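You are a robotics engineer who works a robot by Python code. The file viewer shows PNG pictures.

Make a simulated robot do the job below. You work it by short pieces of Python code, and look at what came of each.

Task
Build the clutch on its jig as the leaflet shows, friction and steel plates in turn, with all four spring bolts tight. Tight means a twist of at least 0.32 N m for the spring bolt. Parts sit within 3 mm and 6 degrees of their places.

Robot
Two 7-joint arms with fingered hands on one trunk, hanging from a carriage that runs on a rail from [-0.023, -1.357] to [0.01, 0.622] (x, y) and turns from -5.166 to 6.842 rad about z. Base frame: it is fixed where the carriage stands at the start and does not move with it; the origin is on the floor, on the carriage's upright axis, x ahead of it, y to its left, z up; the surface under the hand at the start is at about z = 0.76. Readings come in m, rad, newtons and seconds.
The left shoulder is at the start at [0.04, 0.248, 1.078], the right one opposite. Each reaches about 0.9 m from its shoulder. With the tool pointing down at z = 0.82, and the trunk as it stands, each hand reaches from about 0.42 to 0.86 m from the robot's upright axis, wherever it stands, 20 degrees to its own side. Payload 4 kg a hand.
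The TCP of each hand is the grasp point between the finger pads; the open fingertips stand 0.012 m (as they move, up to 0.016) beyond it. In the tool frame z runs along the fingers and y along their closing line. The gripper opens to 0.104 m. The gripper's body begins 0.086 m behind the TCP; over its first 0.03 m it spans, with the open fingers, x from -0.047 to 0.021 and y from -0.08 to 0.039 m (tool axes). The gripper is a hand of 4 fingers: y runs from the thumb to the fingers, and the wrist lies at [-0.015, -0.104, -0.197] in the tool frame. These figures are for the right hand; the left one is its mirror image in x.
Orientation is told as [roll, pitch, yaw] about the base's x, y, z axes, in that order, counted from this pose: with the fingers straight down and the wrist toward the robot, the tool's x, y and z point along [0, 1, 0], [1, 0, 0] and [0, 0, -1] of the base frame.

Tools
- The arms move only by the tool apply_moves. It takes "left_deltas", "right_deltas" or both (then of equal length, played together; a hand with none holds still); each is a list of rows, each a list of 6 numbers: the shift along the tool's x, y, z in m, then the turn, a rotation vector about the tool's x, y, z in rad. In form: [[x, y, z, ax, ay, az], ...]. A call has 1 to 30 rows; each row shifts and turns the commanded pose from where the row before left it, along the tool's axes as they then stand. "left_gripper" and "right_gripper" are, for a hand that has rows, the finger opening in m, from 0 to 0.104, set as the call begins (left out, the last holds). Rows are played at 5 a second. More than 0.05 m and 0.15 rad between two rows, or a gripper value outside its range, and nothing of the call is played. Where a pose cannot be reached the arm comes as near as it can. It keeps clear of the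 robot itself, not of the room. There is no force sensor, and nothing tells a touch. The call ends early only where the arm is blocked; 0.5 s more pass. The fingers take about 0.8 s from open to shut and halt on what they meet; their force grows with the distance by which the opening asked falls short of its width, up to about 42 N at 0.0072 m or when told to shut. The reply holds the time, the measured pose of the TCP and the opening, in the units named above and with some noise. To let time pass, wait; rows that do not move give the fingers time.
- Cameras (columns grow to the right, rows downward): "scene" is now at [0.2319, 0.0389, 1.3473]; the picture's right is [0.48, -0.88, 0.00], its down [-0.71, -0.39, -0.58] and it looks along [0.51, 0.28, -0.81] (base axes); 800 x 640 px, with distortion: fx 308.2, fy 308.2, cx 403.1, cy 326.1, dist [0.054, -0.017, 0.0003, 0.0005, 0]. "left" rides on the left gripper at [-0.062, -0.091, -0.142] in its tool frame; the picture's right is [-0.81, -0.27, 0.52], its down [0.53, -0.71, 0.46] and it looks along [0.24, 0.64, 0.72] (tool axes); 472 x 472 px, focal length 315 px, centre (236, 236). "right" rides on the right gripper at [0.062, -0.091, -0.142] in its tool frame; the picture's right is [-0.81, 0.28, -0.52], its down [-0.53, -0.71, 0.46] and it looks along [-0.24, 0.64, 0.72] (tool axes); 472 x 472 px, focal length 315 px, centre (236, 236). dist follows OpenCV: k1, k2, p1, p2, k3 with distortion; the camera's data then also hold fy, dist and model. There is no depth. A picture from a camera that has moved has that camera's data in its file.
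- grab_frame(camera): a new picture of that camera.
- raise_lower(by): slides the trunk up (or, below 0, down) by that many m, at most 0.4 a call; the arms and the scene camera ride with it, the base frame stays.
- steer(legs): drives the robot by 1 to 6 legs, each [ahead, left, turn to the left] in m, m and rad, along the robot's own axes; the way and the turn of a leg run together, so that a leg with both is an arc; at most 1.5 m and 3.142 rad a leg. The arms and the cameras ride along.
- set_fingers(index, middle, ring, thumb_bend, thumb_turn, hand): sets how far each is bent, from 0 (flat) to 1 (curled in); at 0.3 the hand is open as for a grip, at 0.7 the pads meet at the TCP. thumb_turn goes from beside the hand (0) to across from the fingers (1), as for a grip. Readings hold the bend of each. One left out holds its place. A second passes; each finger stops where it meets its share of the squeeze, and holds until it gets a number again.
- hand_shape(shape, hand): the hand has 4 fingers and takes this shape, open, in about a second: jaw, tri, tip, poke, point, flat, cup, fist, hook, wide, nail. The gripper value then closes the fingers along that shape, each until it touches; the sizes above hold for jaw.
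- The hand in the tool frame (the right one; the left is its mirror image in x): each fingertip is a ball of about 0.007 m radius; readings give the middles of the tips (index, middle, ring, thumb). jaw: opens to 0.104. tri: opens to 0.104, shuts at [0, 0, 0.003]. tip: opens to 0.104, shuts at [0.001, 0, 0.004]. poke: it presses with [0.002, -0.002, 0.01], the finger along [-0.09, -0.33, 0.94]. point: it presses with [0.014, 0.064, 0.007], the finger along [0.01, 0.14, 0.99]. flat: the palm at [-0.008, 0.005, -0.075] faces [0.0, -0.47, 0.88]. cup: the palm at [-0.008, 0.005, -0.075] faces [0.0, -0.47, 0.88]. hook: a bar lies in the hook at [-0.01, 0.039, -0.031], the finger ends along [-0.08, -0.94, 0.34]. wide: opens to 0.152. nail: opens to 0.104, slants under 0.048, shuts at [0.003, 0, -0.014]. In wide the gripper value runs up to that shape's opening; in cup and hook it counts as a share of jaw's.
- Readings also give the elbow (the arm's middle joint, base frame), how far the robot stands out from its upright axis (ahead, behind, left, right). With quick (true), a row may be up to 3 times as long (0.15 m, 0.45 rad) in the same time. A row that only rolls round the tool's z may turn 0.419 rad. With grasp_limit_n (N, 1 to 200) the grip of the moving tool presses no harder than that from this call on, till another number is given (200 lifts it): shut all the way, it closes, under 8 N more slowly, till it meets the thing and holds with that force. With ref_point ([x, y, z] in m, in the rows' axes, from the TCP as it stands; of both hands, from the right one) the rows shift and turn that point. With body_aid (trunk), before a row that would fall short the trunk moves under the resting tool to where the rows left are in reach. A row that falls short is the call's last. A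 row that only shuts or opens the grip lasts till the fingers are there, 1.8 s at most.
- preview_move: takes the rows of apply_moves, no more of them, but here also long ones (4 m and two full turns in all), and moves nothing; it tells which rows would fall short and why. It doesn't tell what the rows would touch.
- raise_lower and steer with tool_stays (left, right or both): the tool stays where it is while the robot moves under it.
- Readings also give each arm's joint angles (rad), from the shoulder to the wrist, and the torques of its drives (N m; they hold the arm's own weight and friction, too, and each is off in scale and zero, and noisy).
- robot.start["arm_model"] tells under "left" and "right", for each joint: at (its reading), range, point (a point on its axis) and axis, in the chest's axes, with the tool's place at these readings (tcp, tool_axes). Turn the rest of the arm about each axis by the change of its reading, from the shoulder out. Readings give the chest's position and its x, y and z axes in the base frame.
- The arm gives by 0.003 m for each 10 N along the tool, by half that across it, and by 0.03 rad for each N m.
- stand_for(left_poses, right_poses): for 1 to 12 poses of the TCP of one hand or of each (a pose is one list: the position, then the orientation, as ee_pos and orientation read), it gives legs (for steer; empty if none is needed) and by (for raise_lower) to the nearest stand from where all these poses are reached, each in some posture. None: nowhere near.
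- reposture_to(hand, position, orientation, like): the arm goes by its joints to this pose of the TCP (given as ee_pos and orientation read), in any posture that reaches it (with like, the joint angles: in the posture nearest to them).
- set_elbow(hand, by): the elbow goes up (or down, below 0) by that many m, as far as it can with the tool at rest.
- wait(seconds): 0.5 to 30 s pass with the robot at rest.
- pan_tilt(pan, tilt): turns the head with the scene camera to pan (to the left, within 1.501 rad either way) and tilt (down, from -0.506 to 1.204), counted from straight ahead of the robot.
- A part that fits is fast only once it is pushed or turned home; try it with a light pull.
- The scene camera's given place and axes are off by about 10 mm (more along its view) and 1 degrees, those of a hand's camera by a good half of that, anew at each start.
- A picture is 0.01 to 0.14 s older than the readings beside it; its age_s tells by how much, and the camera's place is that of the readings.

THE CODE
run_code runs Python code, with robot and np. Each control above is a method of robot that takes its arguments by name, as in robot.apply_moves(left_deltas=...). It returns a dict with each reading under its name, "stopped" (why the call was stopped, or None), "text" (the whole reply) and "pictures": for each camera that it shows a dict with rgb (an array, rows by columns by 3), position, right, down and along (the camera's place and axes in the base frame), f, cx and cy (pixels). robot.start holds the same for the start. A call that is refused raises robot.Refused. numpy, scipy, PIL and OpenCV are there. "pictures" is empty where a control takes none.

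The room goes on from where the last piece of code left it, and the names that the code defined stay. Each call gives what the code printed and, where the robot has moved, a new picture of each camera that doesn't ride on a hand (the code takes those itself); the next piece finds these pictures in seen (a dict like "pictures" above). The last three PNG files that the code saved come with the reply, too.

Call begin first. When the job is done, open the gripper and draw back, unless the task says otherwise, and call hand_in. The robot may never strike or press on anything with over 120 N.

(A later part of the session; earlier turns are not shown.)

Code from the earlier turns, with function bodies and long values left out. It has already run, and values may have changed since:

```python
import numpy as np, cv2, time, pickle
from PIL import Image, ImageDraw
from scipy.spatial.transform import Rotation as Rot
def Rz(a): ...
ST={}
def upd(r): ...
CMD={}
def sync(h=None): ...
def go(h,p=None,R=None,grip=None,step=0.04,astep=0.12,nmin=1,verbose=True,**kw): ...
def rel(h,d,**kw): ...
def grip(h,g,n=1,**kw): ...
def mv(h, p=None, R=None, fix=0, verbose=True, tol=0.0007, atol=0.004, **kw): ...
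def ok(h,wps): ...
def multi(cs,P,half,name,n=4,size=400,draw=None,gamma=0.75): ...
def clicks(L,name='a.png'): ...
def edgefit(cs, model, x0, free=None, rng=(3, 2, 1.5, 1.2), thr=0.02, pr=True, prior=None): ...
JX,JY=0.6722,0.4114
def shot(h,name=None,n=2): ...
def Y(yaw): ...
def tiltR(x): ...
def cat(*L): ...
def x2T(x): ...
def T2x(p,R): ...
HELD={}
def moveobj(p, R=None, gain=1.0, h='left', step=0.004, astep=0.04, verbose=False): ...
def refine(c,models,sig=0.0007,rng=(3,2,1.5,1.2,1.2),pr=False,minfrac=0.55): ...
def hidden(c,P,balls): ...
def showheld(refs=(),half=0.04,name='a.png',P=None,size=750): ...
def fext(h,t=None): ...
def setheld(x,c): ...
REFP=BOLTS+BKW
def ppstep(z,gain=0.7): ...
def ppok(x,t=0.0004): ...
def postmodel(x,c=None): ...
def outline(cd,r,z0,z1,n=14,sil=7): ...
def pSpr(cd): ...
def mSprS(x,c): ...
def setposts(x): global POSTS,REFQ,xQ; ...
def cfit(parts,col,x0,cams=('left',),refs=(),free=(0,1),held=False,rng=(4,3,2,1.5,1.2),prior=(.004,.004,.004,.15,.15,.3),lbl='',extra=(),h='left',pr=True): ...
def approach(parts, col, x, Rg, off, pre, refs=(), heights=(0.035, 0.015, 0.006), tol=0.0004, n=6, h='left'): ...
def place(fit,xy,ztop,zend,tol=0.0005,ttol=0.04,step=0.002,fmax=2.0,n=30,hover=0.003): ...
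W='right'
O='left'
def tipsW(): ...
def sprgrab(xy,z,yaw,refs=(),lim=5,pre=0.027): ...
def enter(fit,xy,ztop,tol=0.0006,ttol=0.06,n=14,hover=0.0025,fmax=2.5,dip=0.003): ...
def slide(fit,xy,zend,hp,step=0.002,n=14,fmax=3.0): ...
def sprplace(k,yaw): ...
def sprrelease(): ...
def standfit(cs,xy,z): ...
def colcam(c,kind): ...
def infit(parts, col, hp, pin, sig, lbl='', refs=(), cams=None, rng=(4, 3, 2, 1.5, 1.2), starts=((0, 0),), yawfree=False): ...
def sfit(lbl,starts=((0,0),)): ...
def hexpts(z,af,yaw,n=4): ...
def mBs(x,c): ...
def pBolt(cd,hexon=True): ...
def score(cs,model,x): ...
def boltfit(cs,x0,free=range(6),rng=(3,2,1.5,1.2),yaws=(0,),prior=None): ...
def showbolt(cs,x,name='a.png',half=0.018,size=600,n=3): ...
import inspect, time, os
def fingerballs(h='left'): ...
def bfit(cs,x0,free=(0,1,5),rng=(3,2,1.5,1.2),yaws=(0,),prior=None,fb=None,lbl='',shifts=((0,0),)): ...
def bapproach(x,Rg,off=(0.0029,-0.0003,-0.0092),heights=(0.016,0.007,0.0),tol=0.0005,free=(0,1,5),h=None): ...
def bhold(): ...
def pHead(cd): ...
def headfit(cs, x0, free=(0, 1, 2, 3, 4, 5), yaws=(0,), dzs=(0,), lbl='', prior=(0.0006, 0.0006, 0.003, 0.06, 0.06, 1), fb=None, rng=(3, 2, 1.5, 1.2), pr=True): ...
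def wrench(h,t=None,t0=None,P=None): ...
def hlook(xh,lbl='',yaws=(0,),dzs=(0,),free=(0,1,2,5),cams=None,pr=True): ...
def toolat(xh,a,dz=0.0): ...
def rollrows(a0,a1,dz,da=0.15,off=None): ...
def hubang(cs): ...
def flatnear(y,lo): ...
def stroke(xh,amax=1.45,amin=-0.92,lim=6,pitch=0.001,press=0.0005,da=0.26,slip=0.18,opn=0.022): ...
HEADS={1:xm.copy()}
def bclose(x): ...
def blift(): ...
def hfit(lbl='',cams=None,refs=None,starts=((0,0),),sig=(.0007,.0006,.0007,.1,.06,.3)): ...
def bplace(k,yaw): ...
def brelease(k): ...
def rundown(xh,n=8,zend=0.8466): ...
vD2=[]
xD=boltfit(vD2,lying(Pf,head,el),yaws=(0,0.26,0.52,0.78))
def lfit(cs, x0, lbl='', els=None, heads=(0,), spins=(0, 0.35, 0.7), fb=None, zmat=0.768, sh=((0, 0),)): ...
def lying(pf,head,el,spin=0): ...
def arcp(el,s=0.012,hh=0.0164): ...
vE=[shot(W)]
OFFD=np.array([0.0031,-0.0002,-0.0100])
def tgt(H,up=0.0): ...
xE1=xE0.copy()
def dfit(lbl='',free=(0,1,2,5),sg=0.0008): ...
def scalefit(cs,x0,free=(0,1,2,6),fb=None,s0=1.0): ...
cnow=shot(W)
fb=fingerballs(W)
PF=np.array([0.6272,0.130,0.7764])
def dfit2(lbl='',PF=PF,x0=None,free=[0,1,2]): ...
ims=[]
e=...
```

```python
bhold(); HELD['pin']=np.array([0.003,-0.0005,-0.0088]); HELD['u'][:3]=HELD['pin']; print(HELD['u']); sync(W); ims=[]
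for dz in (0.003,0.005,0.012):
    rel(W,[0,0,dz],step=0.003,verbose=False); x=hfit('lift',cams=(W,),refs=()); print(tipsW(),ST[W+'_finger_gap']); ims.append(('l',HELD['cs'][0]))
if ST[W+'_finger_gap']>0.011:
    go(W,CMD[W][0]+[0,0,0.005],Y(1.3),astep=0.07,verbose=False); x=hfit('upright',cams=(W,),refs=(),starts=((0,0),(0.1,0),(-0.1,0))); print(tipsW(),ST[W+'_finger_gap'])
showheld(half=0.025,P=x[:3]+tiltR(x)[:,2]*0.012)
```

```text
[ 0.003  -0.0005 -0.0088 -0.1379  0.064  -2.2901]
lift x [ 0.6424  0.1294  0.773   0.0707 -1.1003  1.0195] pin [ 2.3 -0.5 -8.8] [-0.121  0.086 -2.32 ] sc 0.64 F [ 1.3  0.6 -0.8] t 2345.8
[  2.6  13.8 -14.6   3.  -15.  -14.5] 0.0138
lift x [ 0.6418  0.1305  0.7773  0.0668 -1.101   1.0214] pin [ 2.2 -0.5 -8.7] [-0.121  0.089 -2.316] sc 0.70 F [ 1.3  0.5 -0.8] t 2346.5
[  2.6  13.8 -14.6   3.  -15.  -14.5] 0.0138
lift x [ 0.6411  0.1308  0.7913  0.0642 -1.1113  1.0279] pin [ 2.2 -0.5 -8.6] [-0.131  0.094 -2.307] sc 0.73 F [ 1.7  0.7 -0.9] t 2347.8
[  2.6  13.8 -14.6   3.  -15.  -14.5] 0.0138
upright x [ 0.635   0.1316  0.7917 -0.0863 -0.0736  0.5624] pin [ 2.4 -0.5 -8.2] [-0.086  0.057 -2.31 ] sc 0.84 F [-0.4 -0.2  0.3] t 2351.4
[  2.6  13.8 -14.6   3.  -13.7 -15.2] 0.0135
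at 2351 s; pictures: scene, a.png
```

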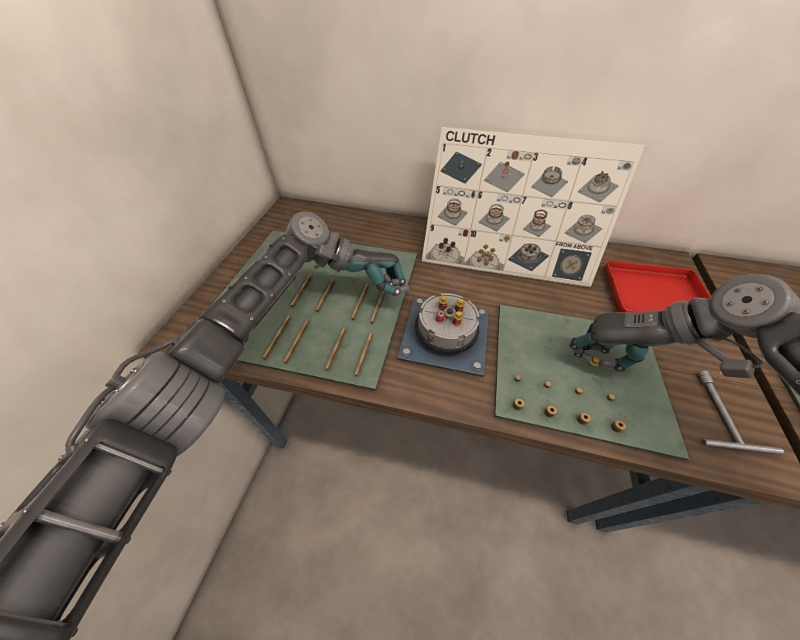

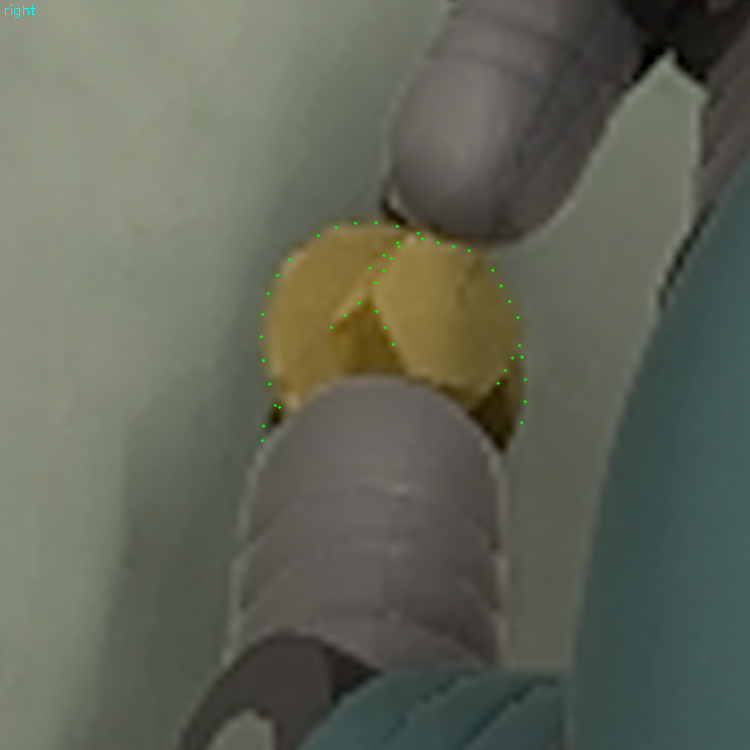

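```python
k=2; Rn=Y(0.75); HELD['pin']=HELD['u'][:3].copy(); sync(W); rel(W,[0,0,0.878-HELD['x'][2]],step=0.02,verbose=False)
go(W,np.array([*POSTS[k][:2],0.868+0.0148])-Rn@HELD['pin'],Rn,step=0.02,astep=0.08,verbose=False)
rel(W,[0,0,-0.008],verbose=False)
x=hfit('over'); x=hfit('again'); print(tipsW(),ST[W+'_finger_gap'])
assert HELD['sc']>0.5
y=x.copy(); y[3:5]*=0.2
if np.hypot(x[3],x[4])<0.2:
    moveobj([*POSTS[k][:2],0.850],tiltR(y),h=W,step=0.004); x=hfit('straight'); x=hfit('again')
    r=enter(hfit,POSTS[k][:2],0.845,tol=0.0005,ttol=9,n=12,hover=0.002,dip=0.0028,fmax=2.5); print(r)
    if r=='in': r=slide(hfit,POSTS[k][:2],0.8362,0.0148,step=0.002,n=8,fmax=3.0); print(r)
showheld(half=0.025,size=800,P=POSTS[k][:2].tolist()+[0.852])
```

```text
over x [ 0.6579  0.4286  0.8611 -0.0696 -0.0161  0.0061] pin [ 2.3 -0.1 -7.9] [-0.067  0.034 -2.315] sc 0.66 F [-0.3  0.2 -0.8] t 2356.8
again x [ 0.6579  0.4287  0.8612 -0.0623 -0.0152  0.0054] pin [ 2.3 -0.1 -7.9] [-0.061  0.03  -2.315] sc 0.66 F [-0.3  0.2 -0.8] t 2356.8
[  2.6  13.8 -14.6   3.  -13.7 -15.2] 0.0135
straight x [ 0.6554  0.4268  0.8498 -0.0139  0.0023  0.003 ] pin [ 2.2  0.  -7.7] [-0.056  0.035 -2.317] sc 0.62 F [ 0.4  0.6 -0.7] t 2357.9
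again x [ 0.6553  0.4269  0.8498 -0.0159  0.004  -0.0083] pin [ 2.3 -0.  -7.8] [-0.056  0.037 -2.328] sc 0.62 F [ 0.4  0.6 -0.7] t 2357.9
en x [ 0.6558  0.4277  0.8466 -0.0327  0.0047 -0.0167] pin [ 2.2 -0.2 -7.9] [-0.069  0.05  -2.336] sc 0.71 F [-0.5 -0.3 -0.2] t 2358.3
en x [ 0.6553  0.4287  0.8474 -0.0262  0.018  -0.0048] pin [ 2.  -0.1 -7.4] [-0.055  0.055 -2.325] sc 0.66 F [-0.   0.5 -0.4] t 2358.8
en x [ 0.6551  0.4284  0.8432 -0.0365  0.0063 -0.0017] pin [ 2.1 -0.2 -7.8] [-0.07   0.053 -2.321] sc 0.74 F [ 0.  -0.4 -0.1] t 2359.7
in
sl x [ 0.655   0.4281  0.8413 -0.0556  0.009  -0.0015] pin [ 2.1 -0.3 -7.9] [-0.082  0.068 -2.32 ] sc 0.74 F [-0.5 -0.3 -0.1] t 2360.1
sl x [ 0.6551  0.4283  0.839  -0.0462  0.0015 -0.0203] pin [ 2.1 -0.3 -7.9] [-0.079  0.056 -2.339] sc 0.74 F [-0.1 -0.2  0.1] t 2360.8
sl x [ 0.6554  0.4283  0.8368 -0.0176  0.0022  0.0412] pin [ 1.7 -0.3 -8.1] [-0.059  0.037 -2.28 ] sc 0.66 F [-0.2 -0.1 -0.5] t 2361.3
down
at 2361 s; pictures: scene, a.png
```

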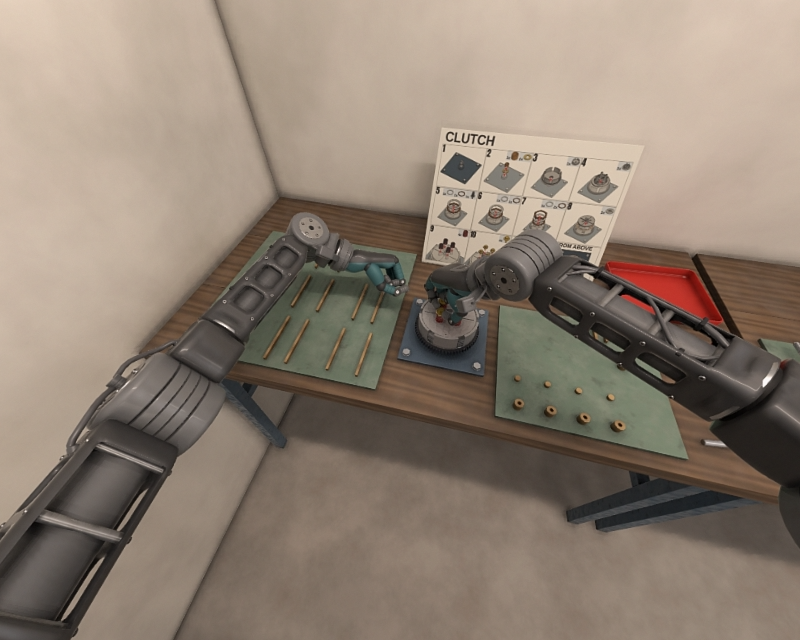

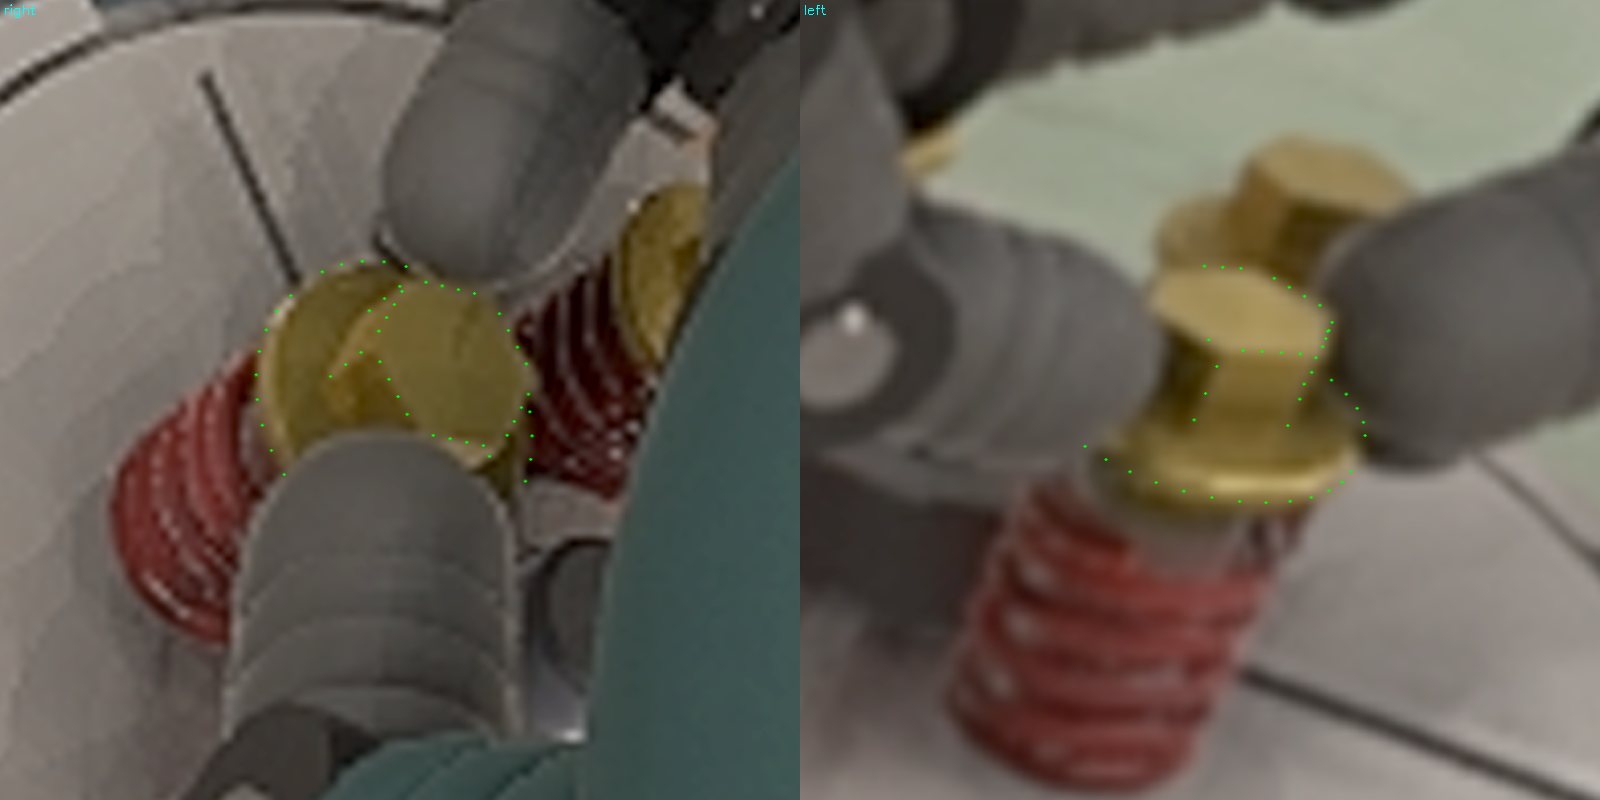

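```python
xh=brelease(2); xh[3:5]=0
sync(W); rel(W,[0,0,0.02],step=0.015,verbose=False)
upd(robot.hand_shape(shape='tip',hand=W)); grip(W,0.019,n=2,verbose=False,grasp_limit_n=5); print(tipsW())
P=np.array([*xh[:2],0.862]); okk=ok(W,[(P+[0,0,0.02],Y(a)) for a in (0.7,1.45,0.7,0,-0.92)]); print(okk)
if okk:
    mv(W,toolat(xh,0.7,0.012),Y(0.7),step=0.015)
    xh,xm=rundown(xh,n=7)
    showheld(half=0.025,size=700)
```

```text
[  2.   21.9 -13.2   3.1 -22.7 -15. ]
 head [ 0.6554  0.4285  0.8506 -0.0136  0.0288  0.0722] yaw60 4.1 sc 0.68
hub -0.782743406866732
[  0.4  14.3   3.5  -0.2 -18.9   3.5]
True
right p [0.6568 0.4282 0.8728] o [0.005 0.004 0.697] gap 0.0199 err mm [ 1.  -0.1 -1.6] mrad [ 1.  6. -3.] t 2368.4
z 0.8507 xy [0.6554 0.4285] flat 1.08 (exp 1.12) sc 0.66 hub -0.802 to -0.92 F [-2.  -0.2  1.1] [  0.9  10.3   0.3 -10.6] [  1.1  10.6  -1.3 -10.7] t 2376
z 0.8504 xy [0.6556 0.4287] flat 1.41 (exp 1.35) sc 0.63 hub -0.748 to -0.92 F [-0.3  0.4  2.4] [  0.6   9.1   0.  -10.7] [  0.6   9.1  -0.4 -10.4] t 2385
z 0.8500 xy [0.6557 0.4289] flat 1.31 (exp 1.35) sc 0.75 hub -0.748 to -0.92 F [-0.8  0.2  6. ] [  2.    8.8   0.1 -11.2] [ 0.9  6.4  0.1 -9.7] t 2395
z 0.8495 xy [0.6558 0.429 ] flat 1.30 (exp 1.35) sc 0.71 hub -0.782 to -0.92 F [ 0.7 -0.6  1.5] [  0.7  10.3   0.7 -10.7] [  0.7  10.3   0.7 -10.7] t 2404
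z 0.8492 xy [0.6559 0.4291] flat 1.33 (exp 1.35) sc 0.73 hub -0.766 to -0.92 F [ 1.5 -0.4 -0.5] [  1.    9.2   0.1 -11.3] [  2.4   9.7  -0.1 -11.4] t 2412
z 0.8486 xy [0.6558 0.429 ] flat 1.36 (exp 1.35) sc 0.64 hub -0.761 to -0.92 F [-1.9  0.1  1.8] [  2.1   8.6   0.2 -11.5] [  0.9   9.4  -1.  -10.1] t 2422
z 0.8487 xy [0.6558 0.429 ] flat 1.34 (exp 1.35) sc 0.69 hub -0.759 to -0.92 F [-2.   0.1  2.8] [  1.9  10.2   0.5 -11.1] [  0.8   8.9   0.3 -12.1] t 2431
at 2431 s; pictures: scene, b.png, a.png
```

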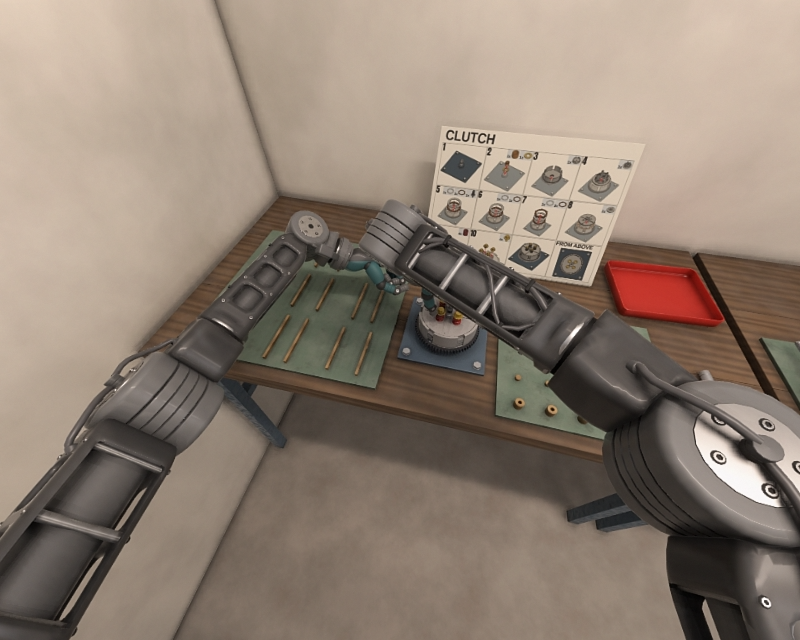

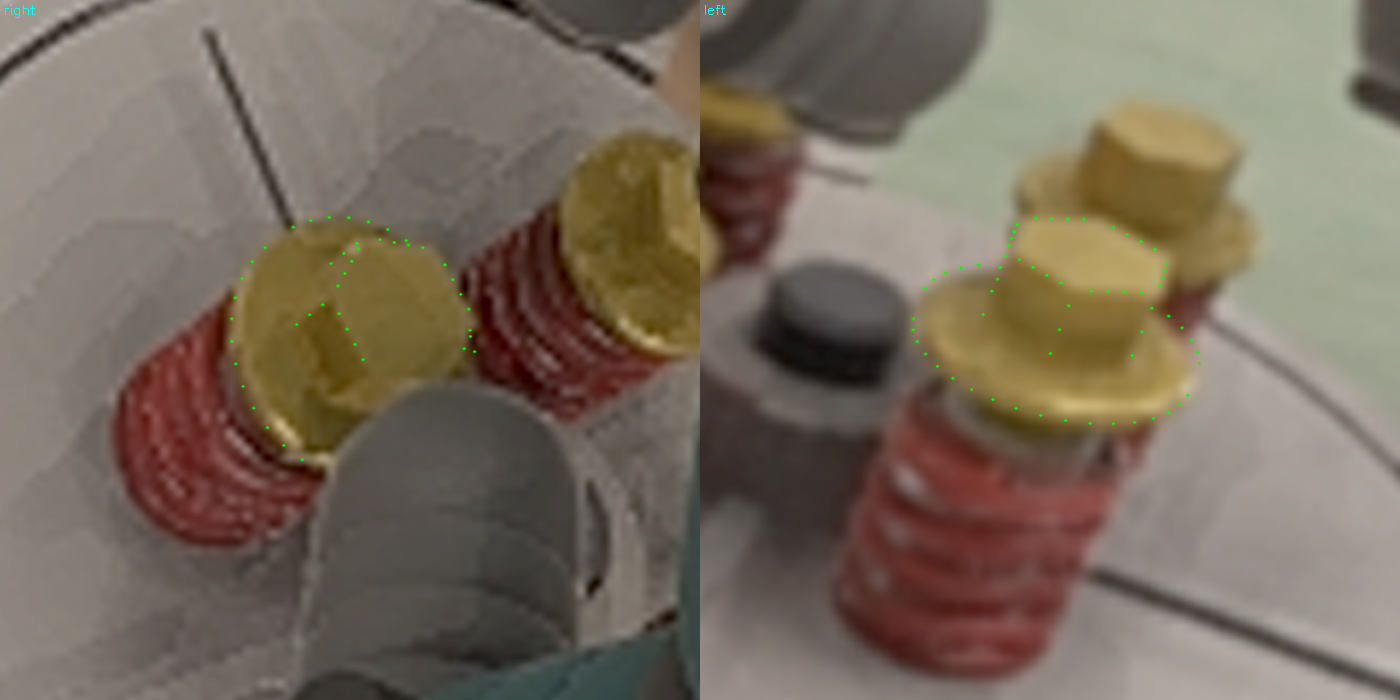

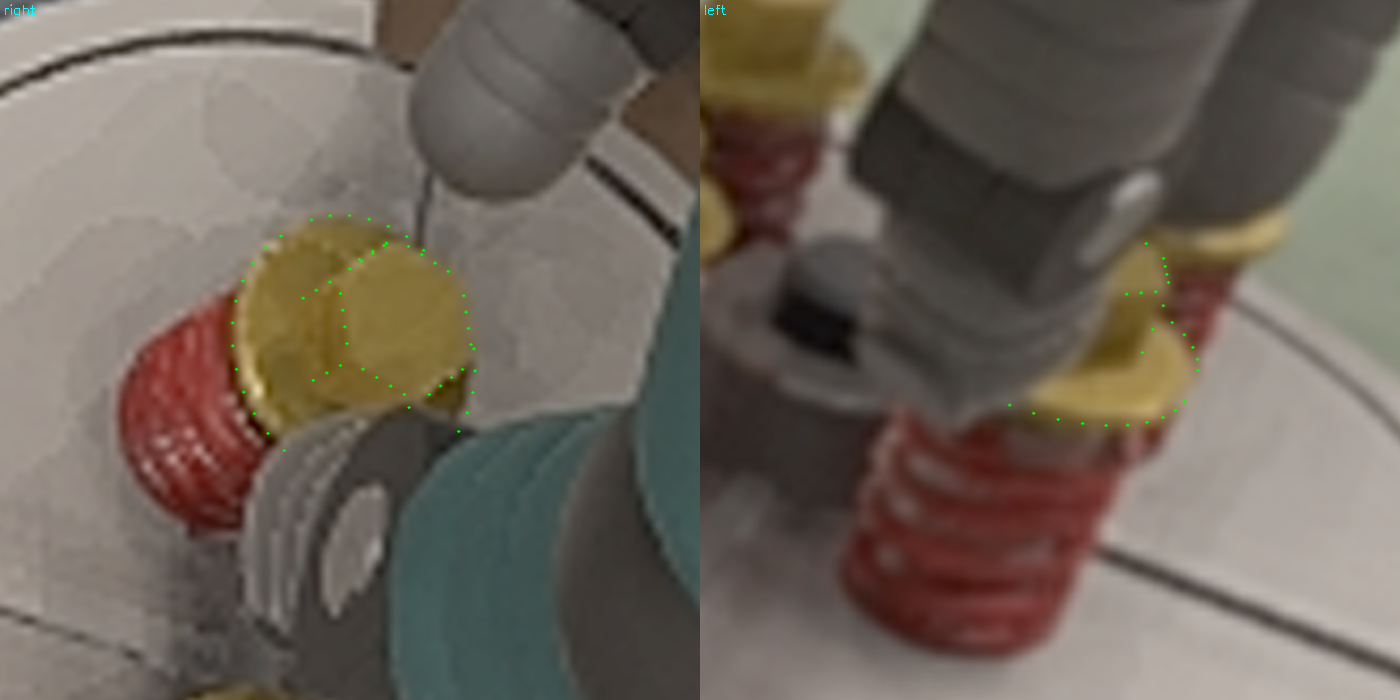

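```python
REFQ_old=REFQ; REFQ=list(REFP)
xh,xm=rundown(xh,n=7); showheld(half=0.025,size=700)
```

```text
z 0.8483 xy [0.656  0.4291] flat 1.23 (exp 1.35) sc 0.66 hub -0.774 to -0.92 F [1.2 1.  1.6] [  0.6   9.6  -0.2 -11.4] [  1.1   8.9  -0.5 -11.2] t 2441
z 0.8477 xy [0.6559 0.4292] flat 1.30 (exp 1.35) sc 0.71 hub -0.763 to -0.92 F [ 0.2 -1.  -0.4] [  1.4   9.3   0.  -12.3] [  1.    9.4   0.1 -10.9] t 2450
z 0.8475 xy [0.656  0.4293] flat 1.29 (exp 1.35) sc 0.71 hub -0.773 to -0.92 F [-0.2 -1.8  1.1] [  2.5   6.8  -0.4 -12.8] [  0.8   8.4  -0.3 -12.3] t 2459
z 0.8473 xy [0.6561 0.4293] flat 1.24 (exp 1.35) sc 0.67 hub -0.782 to -0.92 F [-0.2  1.   1.2] [  1.6  10.2   0.5 -10.9] [  1.6  10.2  -2.1 -10.9] t 2469
z 0.8468 xy [0.6562 0.4293] flat 1.32 (exp 1.35) sc 0.71 hub -0.774 to -0.92 F [ 1.1 -0.6  1.6] [  0.8   9.1   0.7 -11.1] [  0.8   9.1  -2.2 -11.3] t 2478
z 0.8464 xy [0.6563 0.4294] flat 1.55 (exp 1.35) sc 0.67 hub -0.785 to 0.10 F [-2.2 -5.1  1.7] [ 0.7 10.6 -0.2 -9.8] [ 0.1  8.8 -1.6 -9.3] t 2487
at 2487 s; pictures: scene, a.png
```

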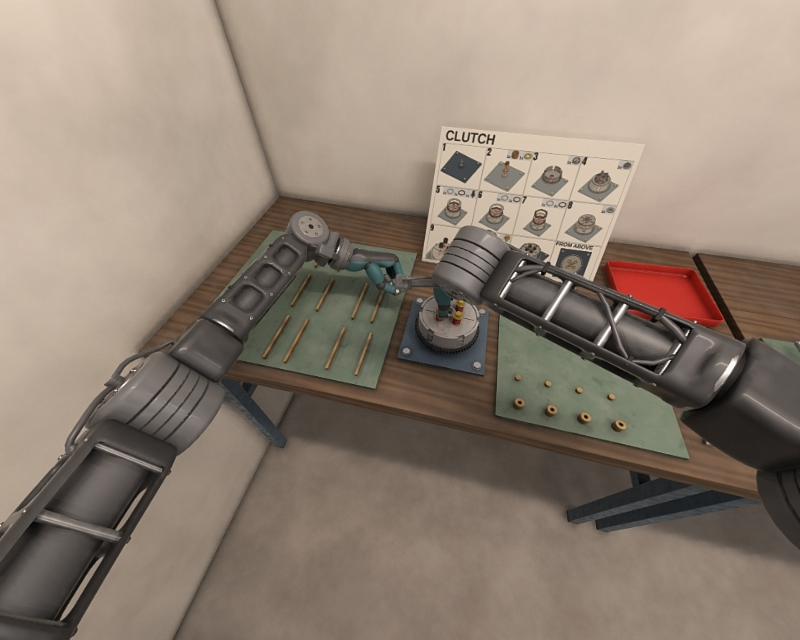

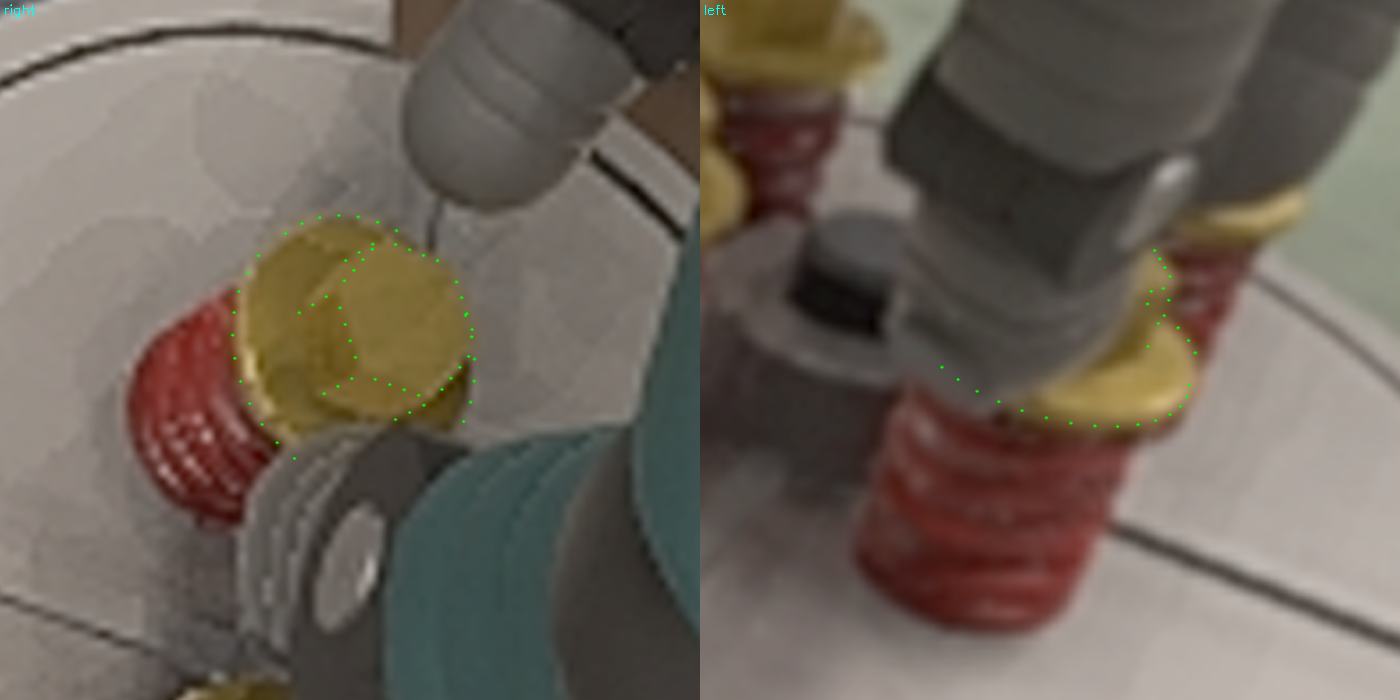

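```python
code='''
def allheads(cs,pr=True):
    for k in range(4):
        x0=HEADS.get(k,np.array([*POSTS[k][:2],0.8465,0,0,0])).copy(); x0[2]=0.8465; x0[3:5]=0
        HEADS[k]=headfit(cs,x0,free=(0,1,2,5),yaws=(-0.35,0,0.35),fb=fingerballs(W),lbl=str(k),pr=pr)
    H=np.array([HEADS[k][:2] for k in range(4)]); c=H.mean(0); a=np.mean([(np.arctan2(*(H[k]-c)[::-1])-k*np.pi/2+np.pi)%(2*np.pi)-np.pi for k in range(4)])
    print('centre',np.round(c,4),'hub %.3f'%a); return a
'''
open('/workdir/runs/start0/lib30.py','a').write(code); exec(code)
HEADS[2]=xm.copy()
sync(W); rel(W,[0,0,0.025],step=0.012,verbose=False); mv(W,[0.675,0.37,0.885],Y(0.0),astep=0.15)
cs=[refine(shot(h),REFP) for h in (W,O)]; allheads(cs)
multi([(W,cs[0]),(O,cs[1])],[JX,JY,0.83],0.075,'b.png',n=2,size=900)
vW=[]
mv(W,[0.64,0.1,0.88],Y(0.0),verbose=False)
for p,a in [([0.66,-0.12,0.83],0.0),([0.58,-0.13,0.83],0.0),([0.62,-0.07,0.83],1.4),([0.70,-0.06,0.82],1.4)]:
    if not ok(W,[(p,Y(a))]): continue
    mv(W,p,Y(a),astep=0.15); vW.append(shot(W))
Image.fromarray(np.vstack([np.hstack([cv2.resize(c['rgb'],None,fx=2,fy=2,interpolation=cv2.INTER_CUBIC) for c in vW[i:i+2]]) for i in (0,2)])).save('a.png')
```

```text
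right p [0.6786 0.3707 0.888 ] o [-0.002  0.005 -0.005] gap 0.0212 err mm [3.6 0.7 3. ] mrad [-2.  5. -5.] t 2488.7
0 head [0.6881 0.3936 0.8465 0.     0.     0.0151] yaw60 0.9 sc 0.70
1 head [ 0.69    0.4275  0.8466  0.      0.     -0.4623] yaw60 33.5 sc 0.75
2 head [ 0.6562  0.4296  0.8466  0.      0.     -0.5557] yaw60 28.2 sc 0.76
3 head [ 0.6542  0.3958  0.8465  0.      0.     -0.3207] yaw60 41.6 sc 0.68
centre [0.6721 0.4116] hub -0.846
right p [ 0.6605 -0.1198  0.8238] o [-0.001  0.002  0.001] gap 0.0212 err mm [ 0.5  0.2 -6.2] mrad [-1.  2.  1.] t 2492.5
right p [ 0.5796 -0.1308  0.8292] o [0.004 0.    0.   ] gap 0.0212 err mm [-0.4 -0.8 -0.8] mrad [ 4. -0.  0.] t 2493.7
right p [ 0.619  -0.0696  0.8334] o [-0.002  0.003  1.406] gap 0.0212 err mm [-1.   0.4  3.4] mrad [-3. -1.  6.] t 2496.2
right hand would fall short: row 1 (row 1: the arm is stretched; short by 0.066 m and 0.0 rad; no clear posture reaches the last pose from here; with body_aid the robot looks for a place from which the rows are in reach)
Traceback (most recent call last):
  File "code323", line 19, in <module>
    Image.fromarray(np.vstack([np.hstack([cv2.resize(c['rgb'],None,fx=2,fy=2,interpolation=cv2.INTER_CUBIC) for c in vW[i:i+2]]) for i in (0,2)])).save('a.png')
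                    ~~~~~~~~~^^^^^^^^^^^^^^^^^^^^^^^^^^^^^^^^^^^^^^^^^^^^^^^^^^^^^^^^^^^^^^^^^^^^^^^^^^^^^^^^^^^^^^^^^^^^^^^^^^^^^^^^^^^^^^^^^^^^
ValueError: all the input array dimensions except for the concatenation axis must match exactly, but along dimension 1, the array at index 0 has size 1888 and the array at index 1 has size 944
at 2496 s; pictures: scene, b.png
```

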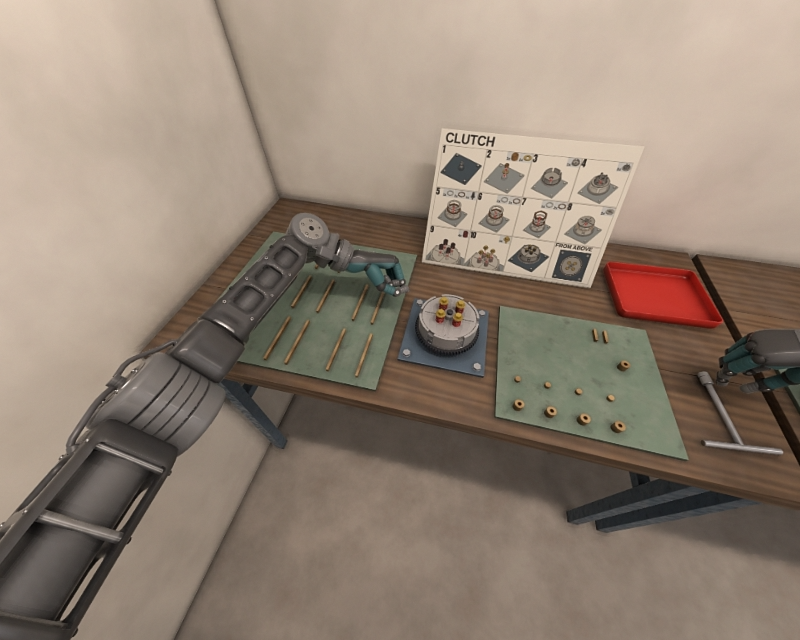

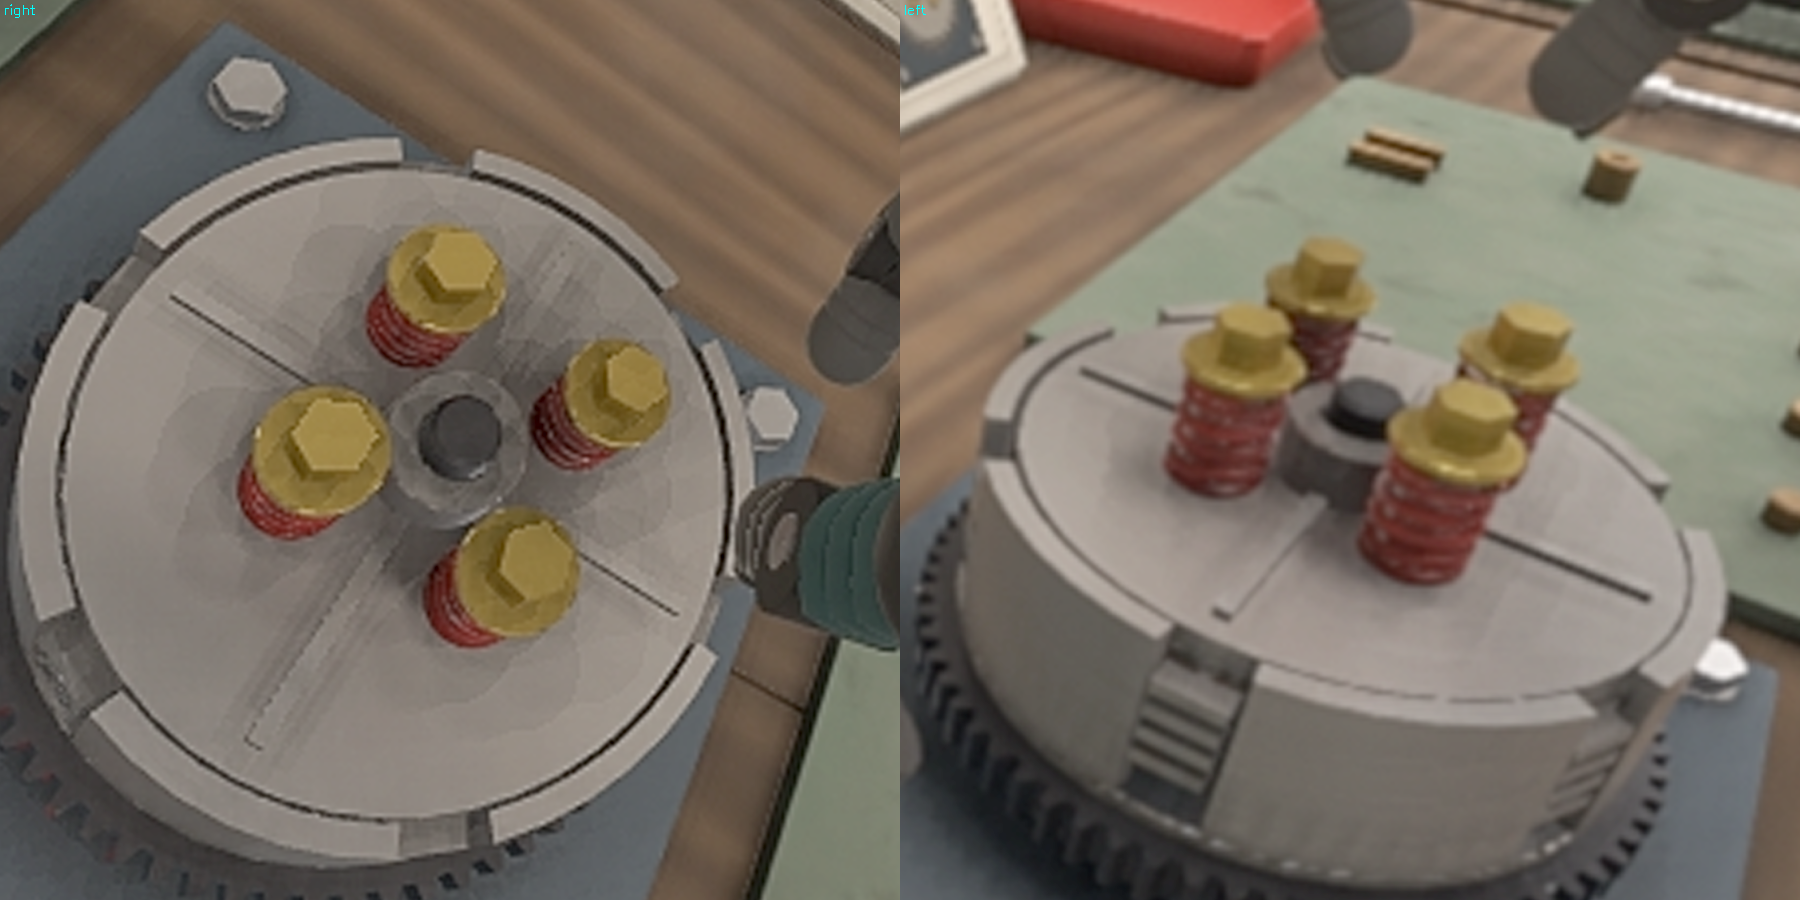

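```python
multi([('%d'%i,c) for i,c in enumerate(vW)],[0.60,-0.085,0.768],0.10,'a.png',n=3,size=660)
multi([('%d'%i,c) for i,c in enumerate(vW)],[0.665,-0.08,0.768],0.03,'b.png',n=3,size=660)
```

```text
at 2496 s; pictures: a.png, b.png
```

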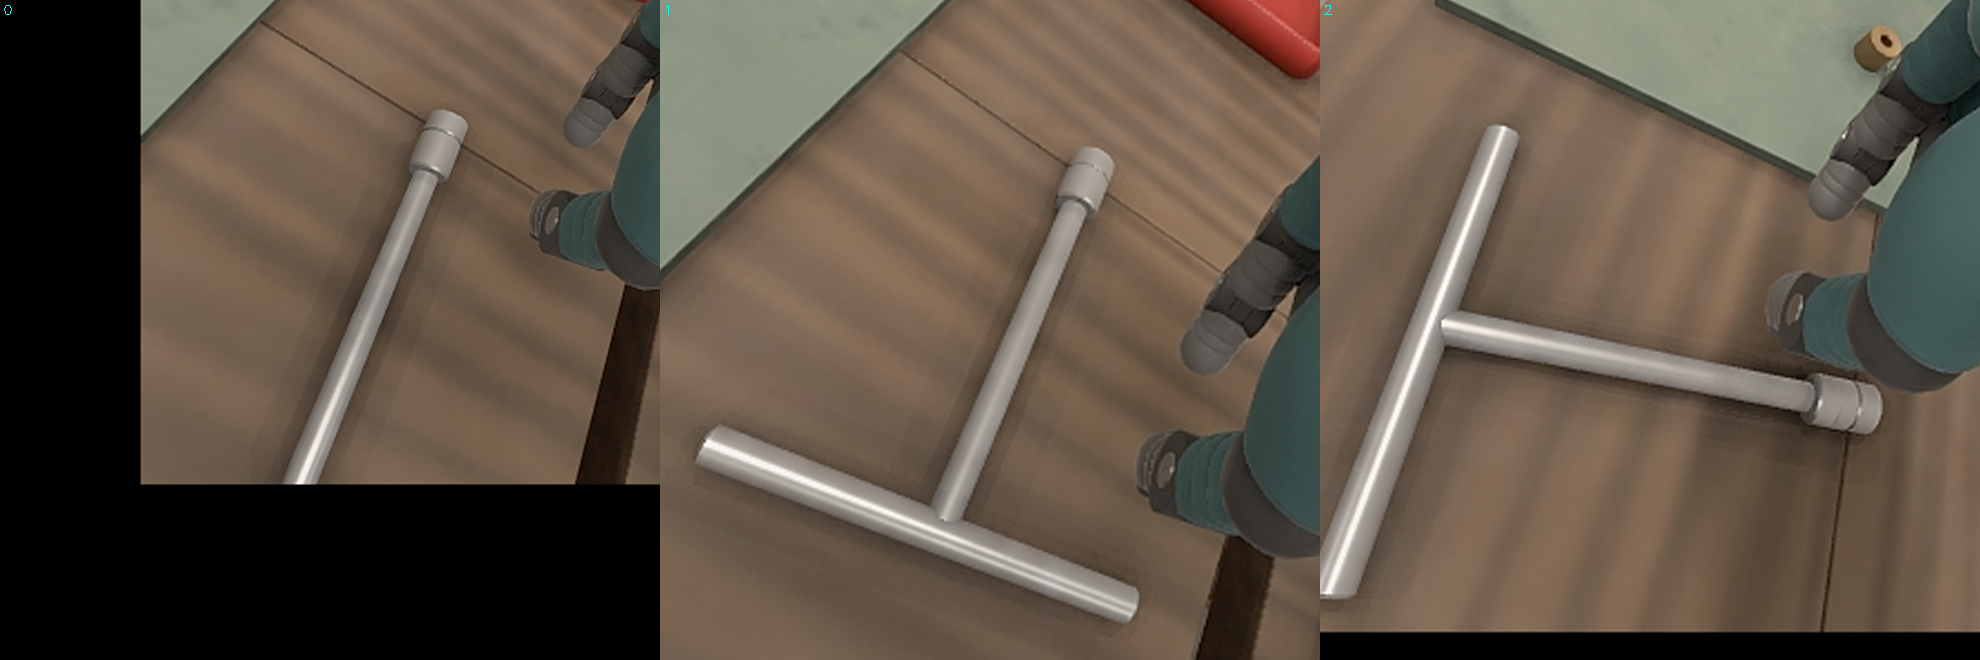

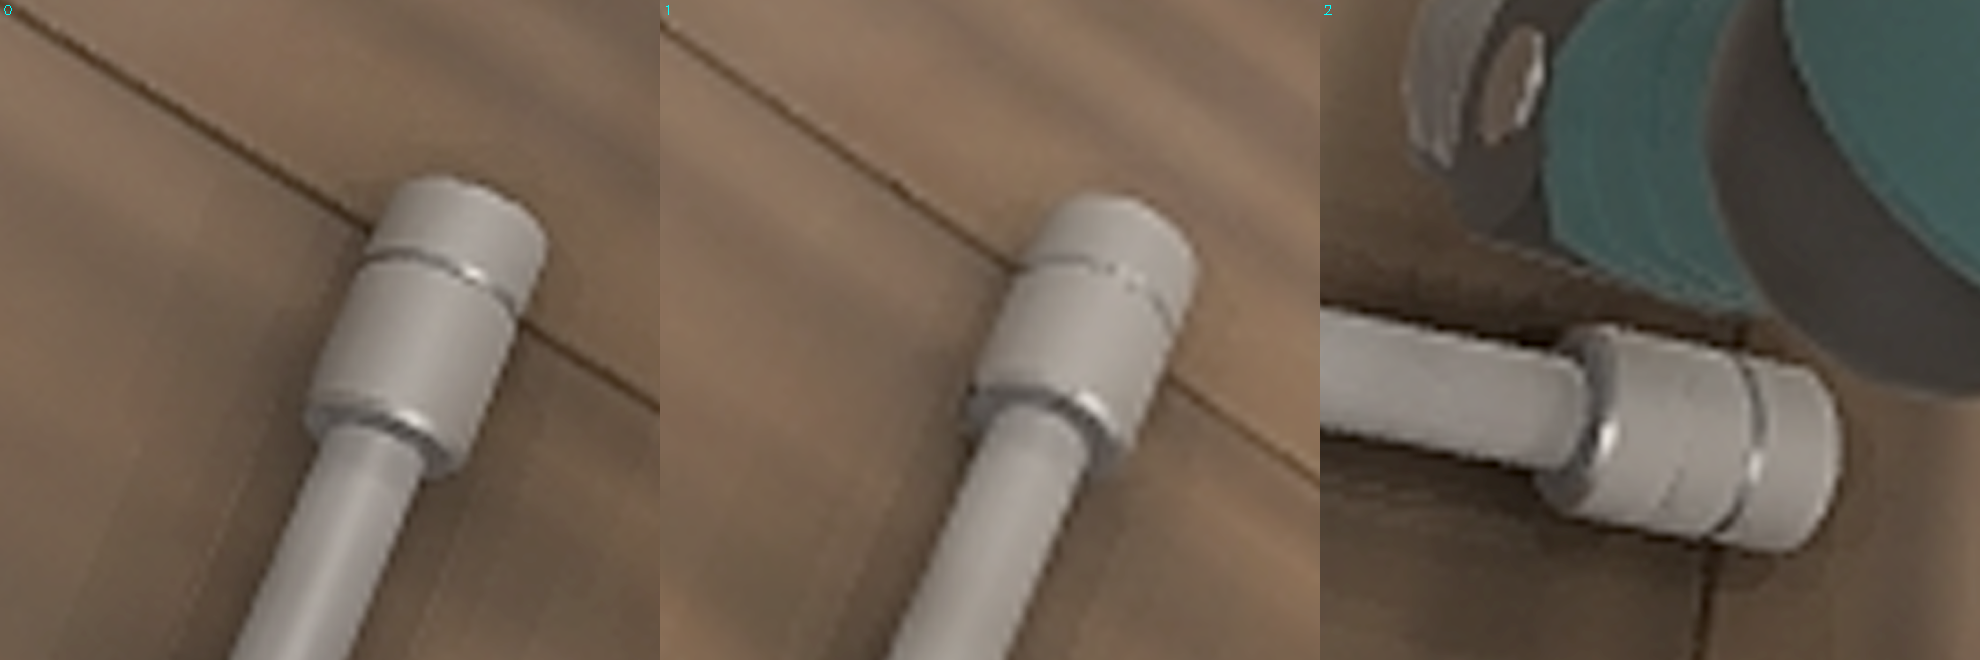

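```python
A=clicks([(660+710,447-0),(1320+181,138)] if False else [(712,448),(1502,138)],'a.png'); B=clicks([(1127,605),(1335,590)],'a.png'); Sk=clicks([(447,126),(1093,163),(1865,408)],'a.png')
code='''
WR=dict(L=0.165,hl=0.06,rh=0.006,rs=0.005,rk=0.008,lk=0.025)
def sil(p0,ax,s,r,cd):
    ax=np.array(ax,float); v=cd-p0; v=v-ax*(v@ax); D=np.linalg.norm(v); v/=D; w=np.cross(ax,v); ca=r/D; sa=np.sqrt(1-ca*ca)
    return [(p0+np.outer(s,ax)+r*(ca*v+sg*sa*w),np.tile(ax,(len(s),1))) for sg in(-1,1)]
def endarc(p0,ax,r,cd,out,n=7):
    # the part of an end circle that is on the outline; out=+1 if the end faces along ax
    ax=np.array(ax,float); v=cd-p0; facing=(v@ax)*out>0; v=v-ax*(v@ax); v/=np.linalg.norm(v); w=np.cross(ax,v); t=np.linspace(-1.15,1.15,n)+(np.pi if facing else 0)
    return p0+r*(np.outer(np.cos(t),v)+np.outer(np.sin(t),w)),-np.outer(np.sin(t),v)+np.outer(np.cos(t),w)
def pWr(cd,d=None):
    d=d or WR; L,hl,rh,rs,rk,lk=[d[k] for k in('L','hl','rh','rs','rk','lk')]; o=np.zeros(3); top=np.array([0,0,L]); Z=[0,0,1.]; X=[1.,0,0]
    P=sil(o,Z,np.linspace(0.002,lk-0.002,9),rk,cd)+sil(o,Z,np.linspace(lk+0.012,L-0.015,16),rs,cd)
    P+=sil(top,X,np.r_[np.linspace(-hl+0.003,-0.012,9),np.linspace(0.012,hl-0.003,9)],rh,cd)
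    P+=[endarc(o,Z,rk,cd,-1,9),endarc(top+[hl,0,0],X,rh,cd,1),endarc(top-[hl,0,0],X,rh,cd,-1)]
    return cat(*P)
'''
open('/workdir/runs/start0/lib31.py','w').write(code); exec(code)
J=0.5*(A+B); z=J-Sk; print(np.linalg.norm(z),np.linalg.norm(A-B)); z/=np.linalg.norm(z); xx=A-B; xx-=z*(xx@z); xx/=np.linalg.norm(xx)
x0=T2x(Sk,np.stack([xx,np.cross(z,xx),z],1)); KEYS=['L','hl','rh','rs','rk','lk']
def wmodel(v,c):
    R=tiltR(v); d=dict(zip(KEYS,v[6:])); P,T=pWr(R.T@(c['position']-v[:3]),d); return v[:3]+P@R.T,T@R.T
v=np.r_[x0,np.linalg.norm(J-Sk),0.5*np.linalg.norm(A-B),0.006,0.005,0.008,0.025]
v=edgefit(vW,wmodel,v,free=list(range(11)),rng=(5,4,3,2,1.5,1.2)); xW0=v[:6].copy(); WR.update(dict(zip(KEYS,v[6:]))); print(WR)
p,R=x2T(xW0); print('socket',p,'junction',p+R[:,2]*WR['L'],'handle dir',R[:,0],'shaft',R[:,2])
ims=[]
for c in vW: multi([('w',c)],[0.60,-0.085,0.768],0.10,'_t.png',n=1,size=660,draw=[wmodel(v,c)[0]]); ims.append(np.array(Image.open('_t.png')))
os.remove('_t.png'); Image.fromarray(np.hstack(ims)).save('a.png')
```

```text
[ 0.5378 -0.0426  0.7638] res 0.4
[ 0.5493 -0.1585  0.7639] res 0.3
[ 0.6793 -0.0869  0.769 ] res 0.8
0.13654377716299596 0.1164479812051345
<string>:4: RuntimeWarning: invalid value encountered in sqrt
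fit [ 0.6822 -0.0867  0.7671  0.1507 -1.5794  1.6706  0.1395  0.0592  0.0048  0.0045  0.0077  0.025 ] n 272 med 0.22
{'L': np.float64(0.13952105954488894), 'hl': np.float64(0.05916508590778785), 'rh': np.float64(0.004823636580895255), 'rs': np.float64(0.004477843952844063), 'rk': np.float64(0.007749630796181236), 'lk': np.float64(0.025)}
socket [ 0.6822 -0.0867  0.7671] junction [ 0.5433 -0.1     0.7649] handle dir [-0.0949  0.9955 -0.0047] shaft [-0.9954 -0.095  -0.0158]
at 2496 s; pictures: a.png
```

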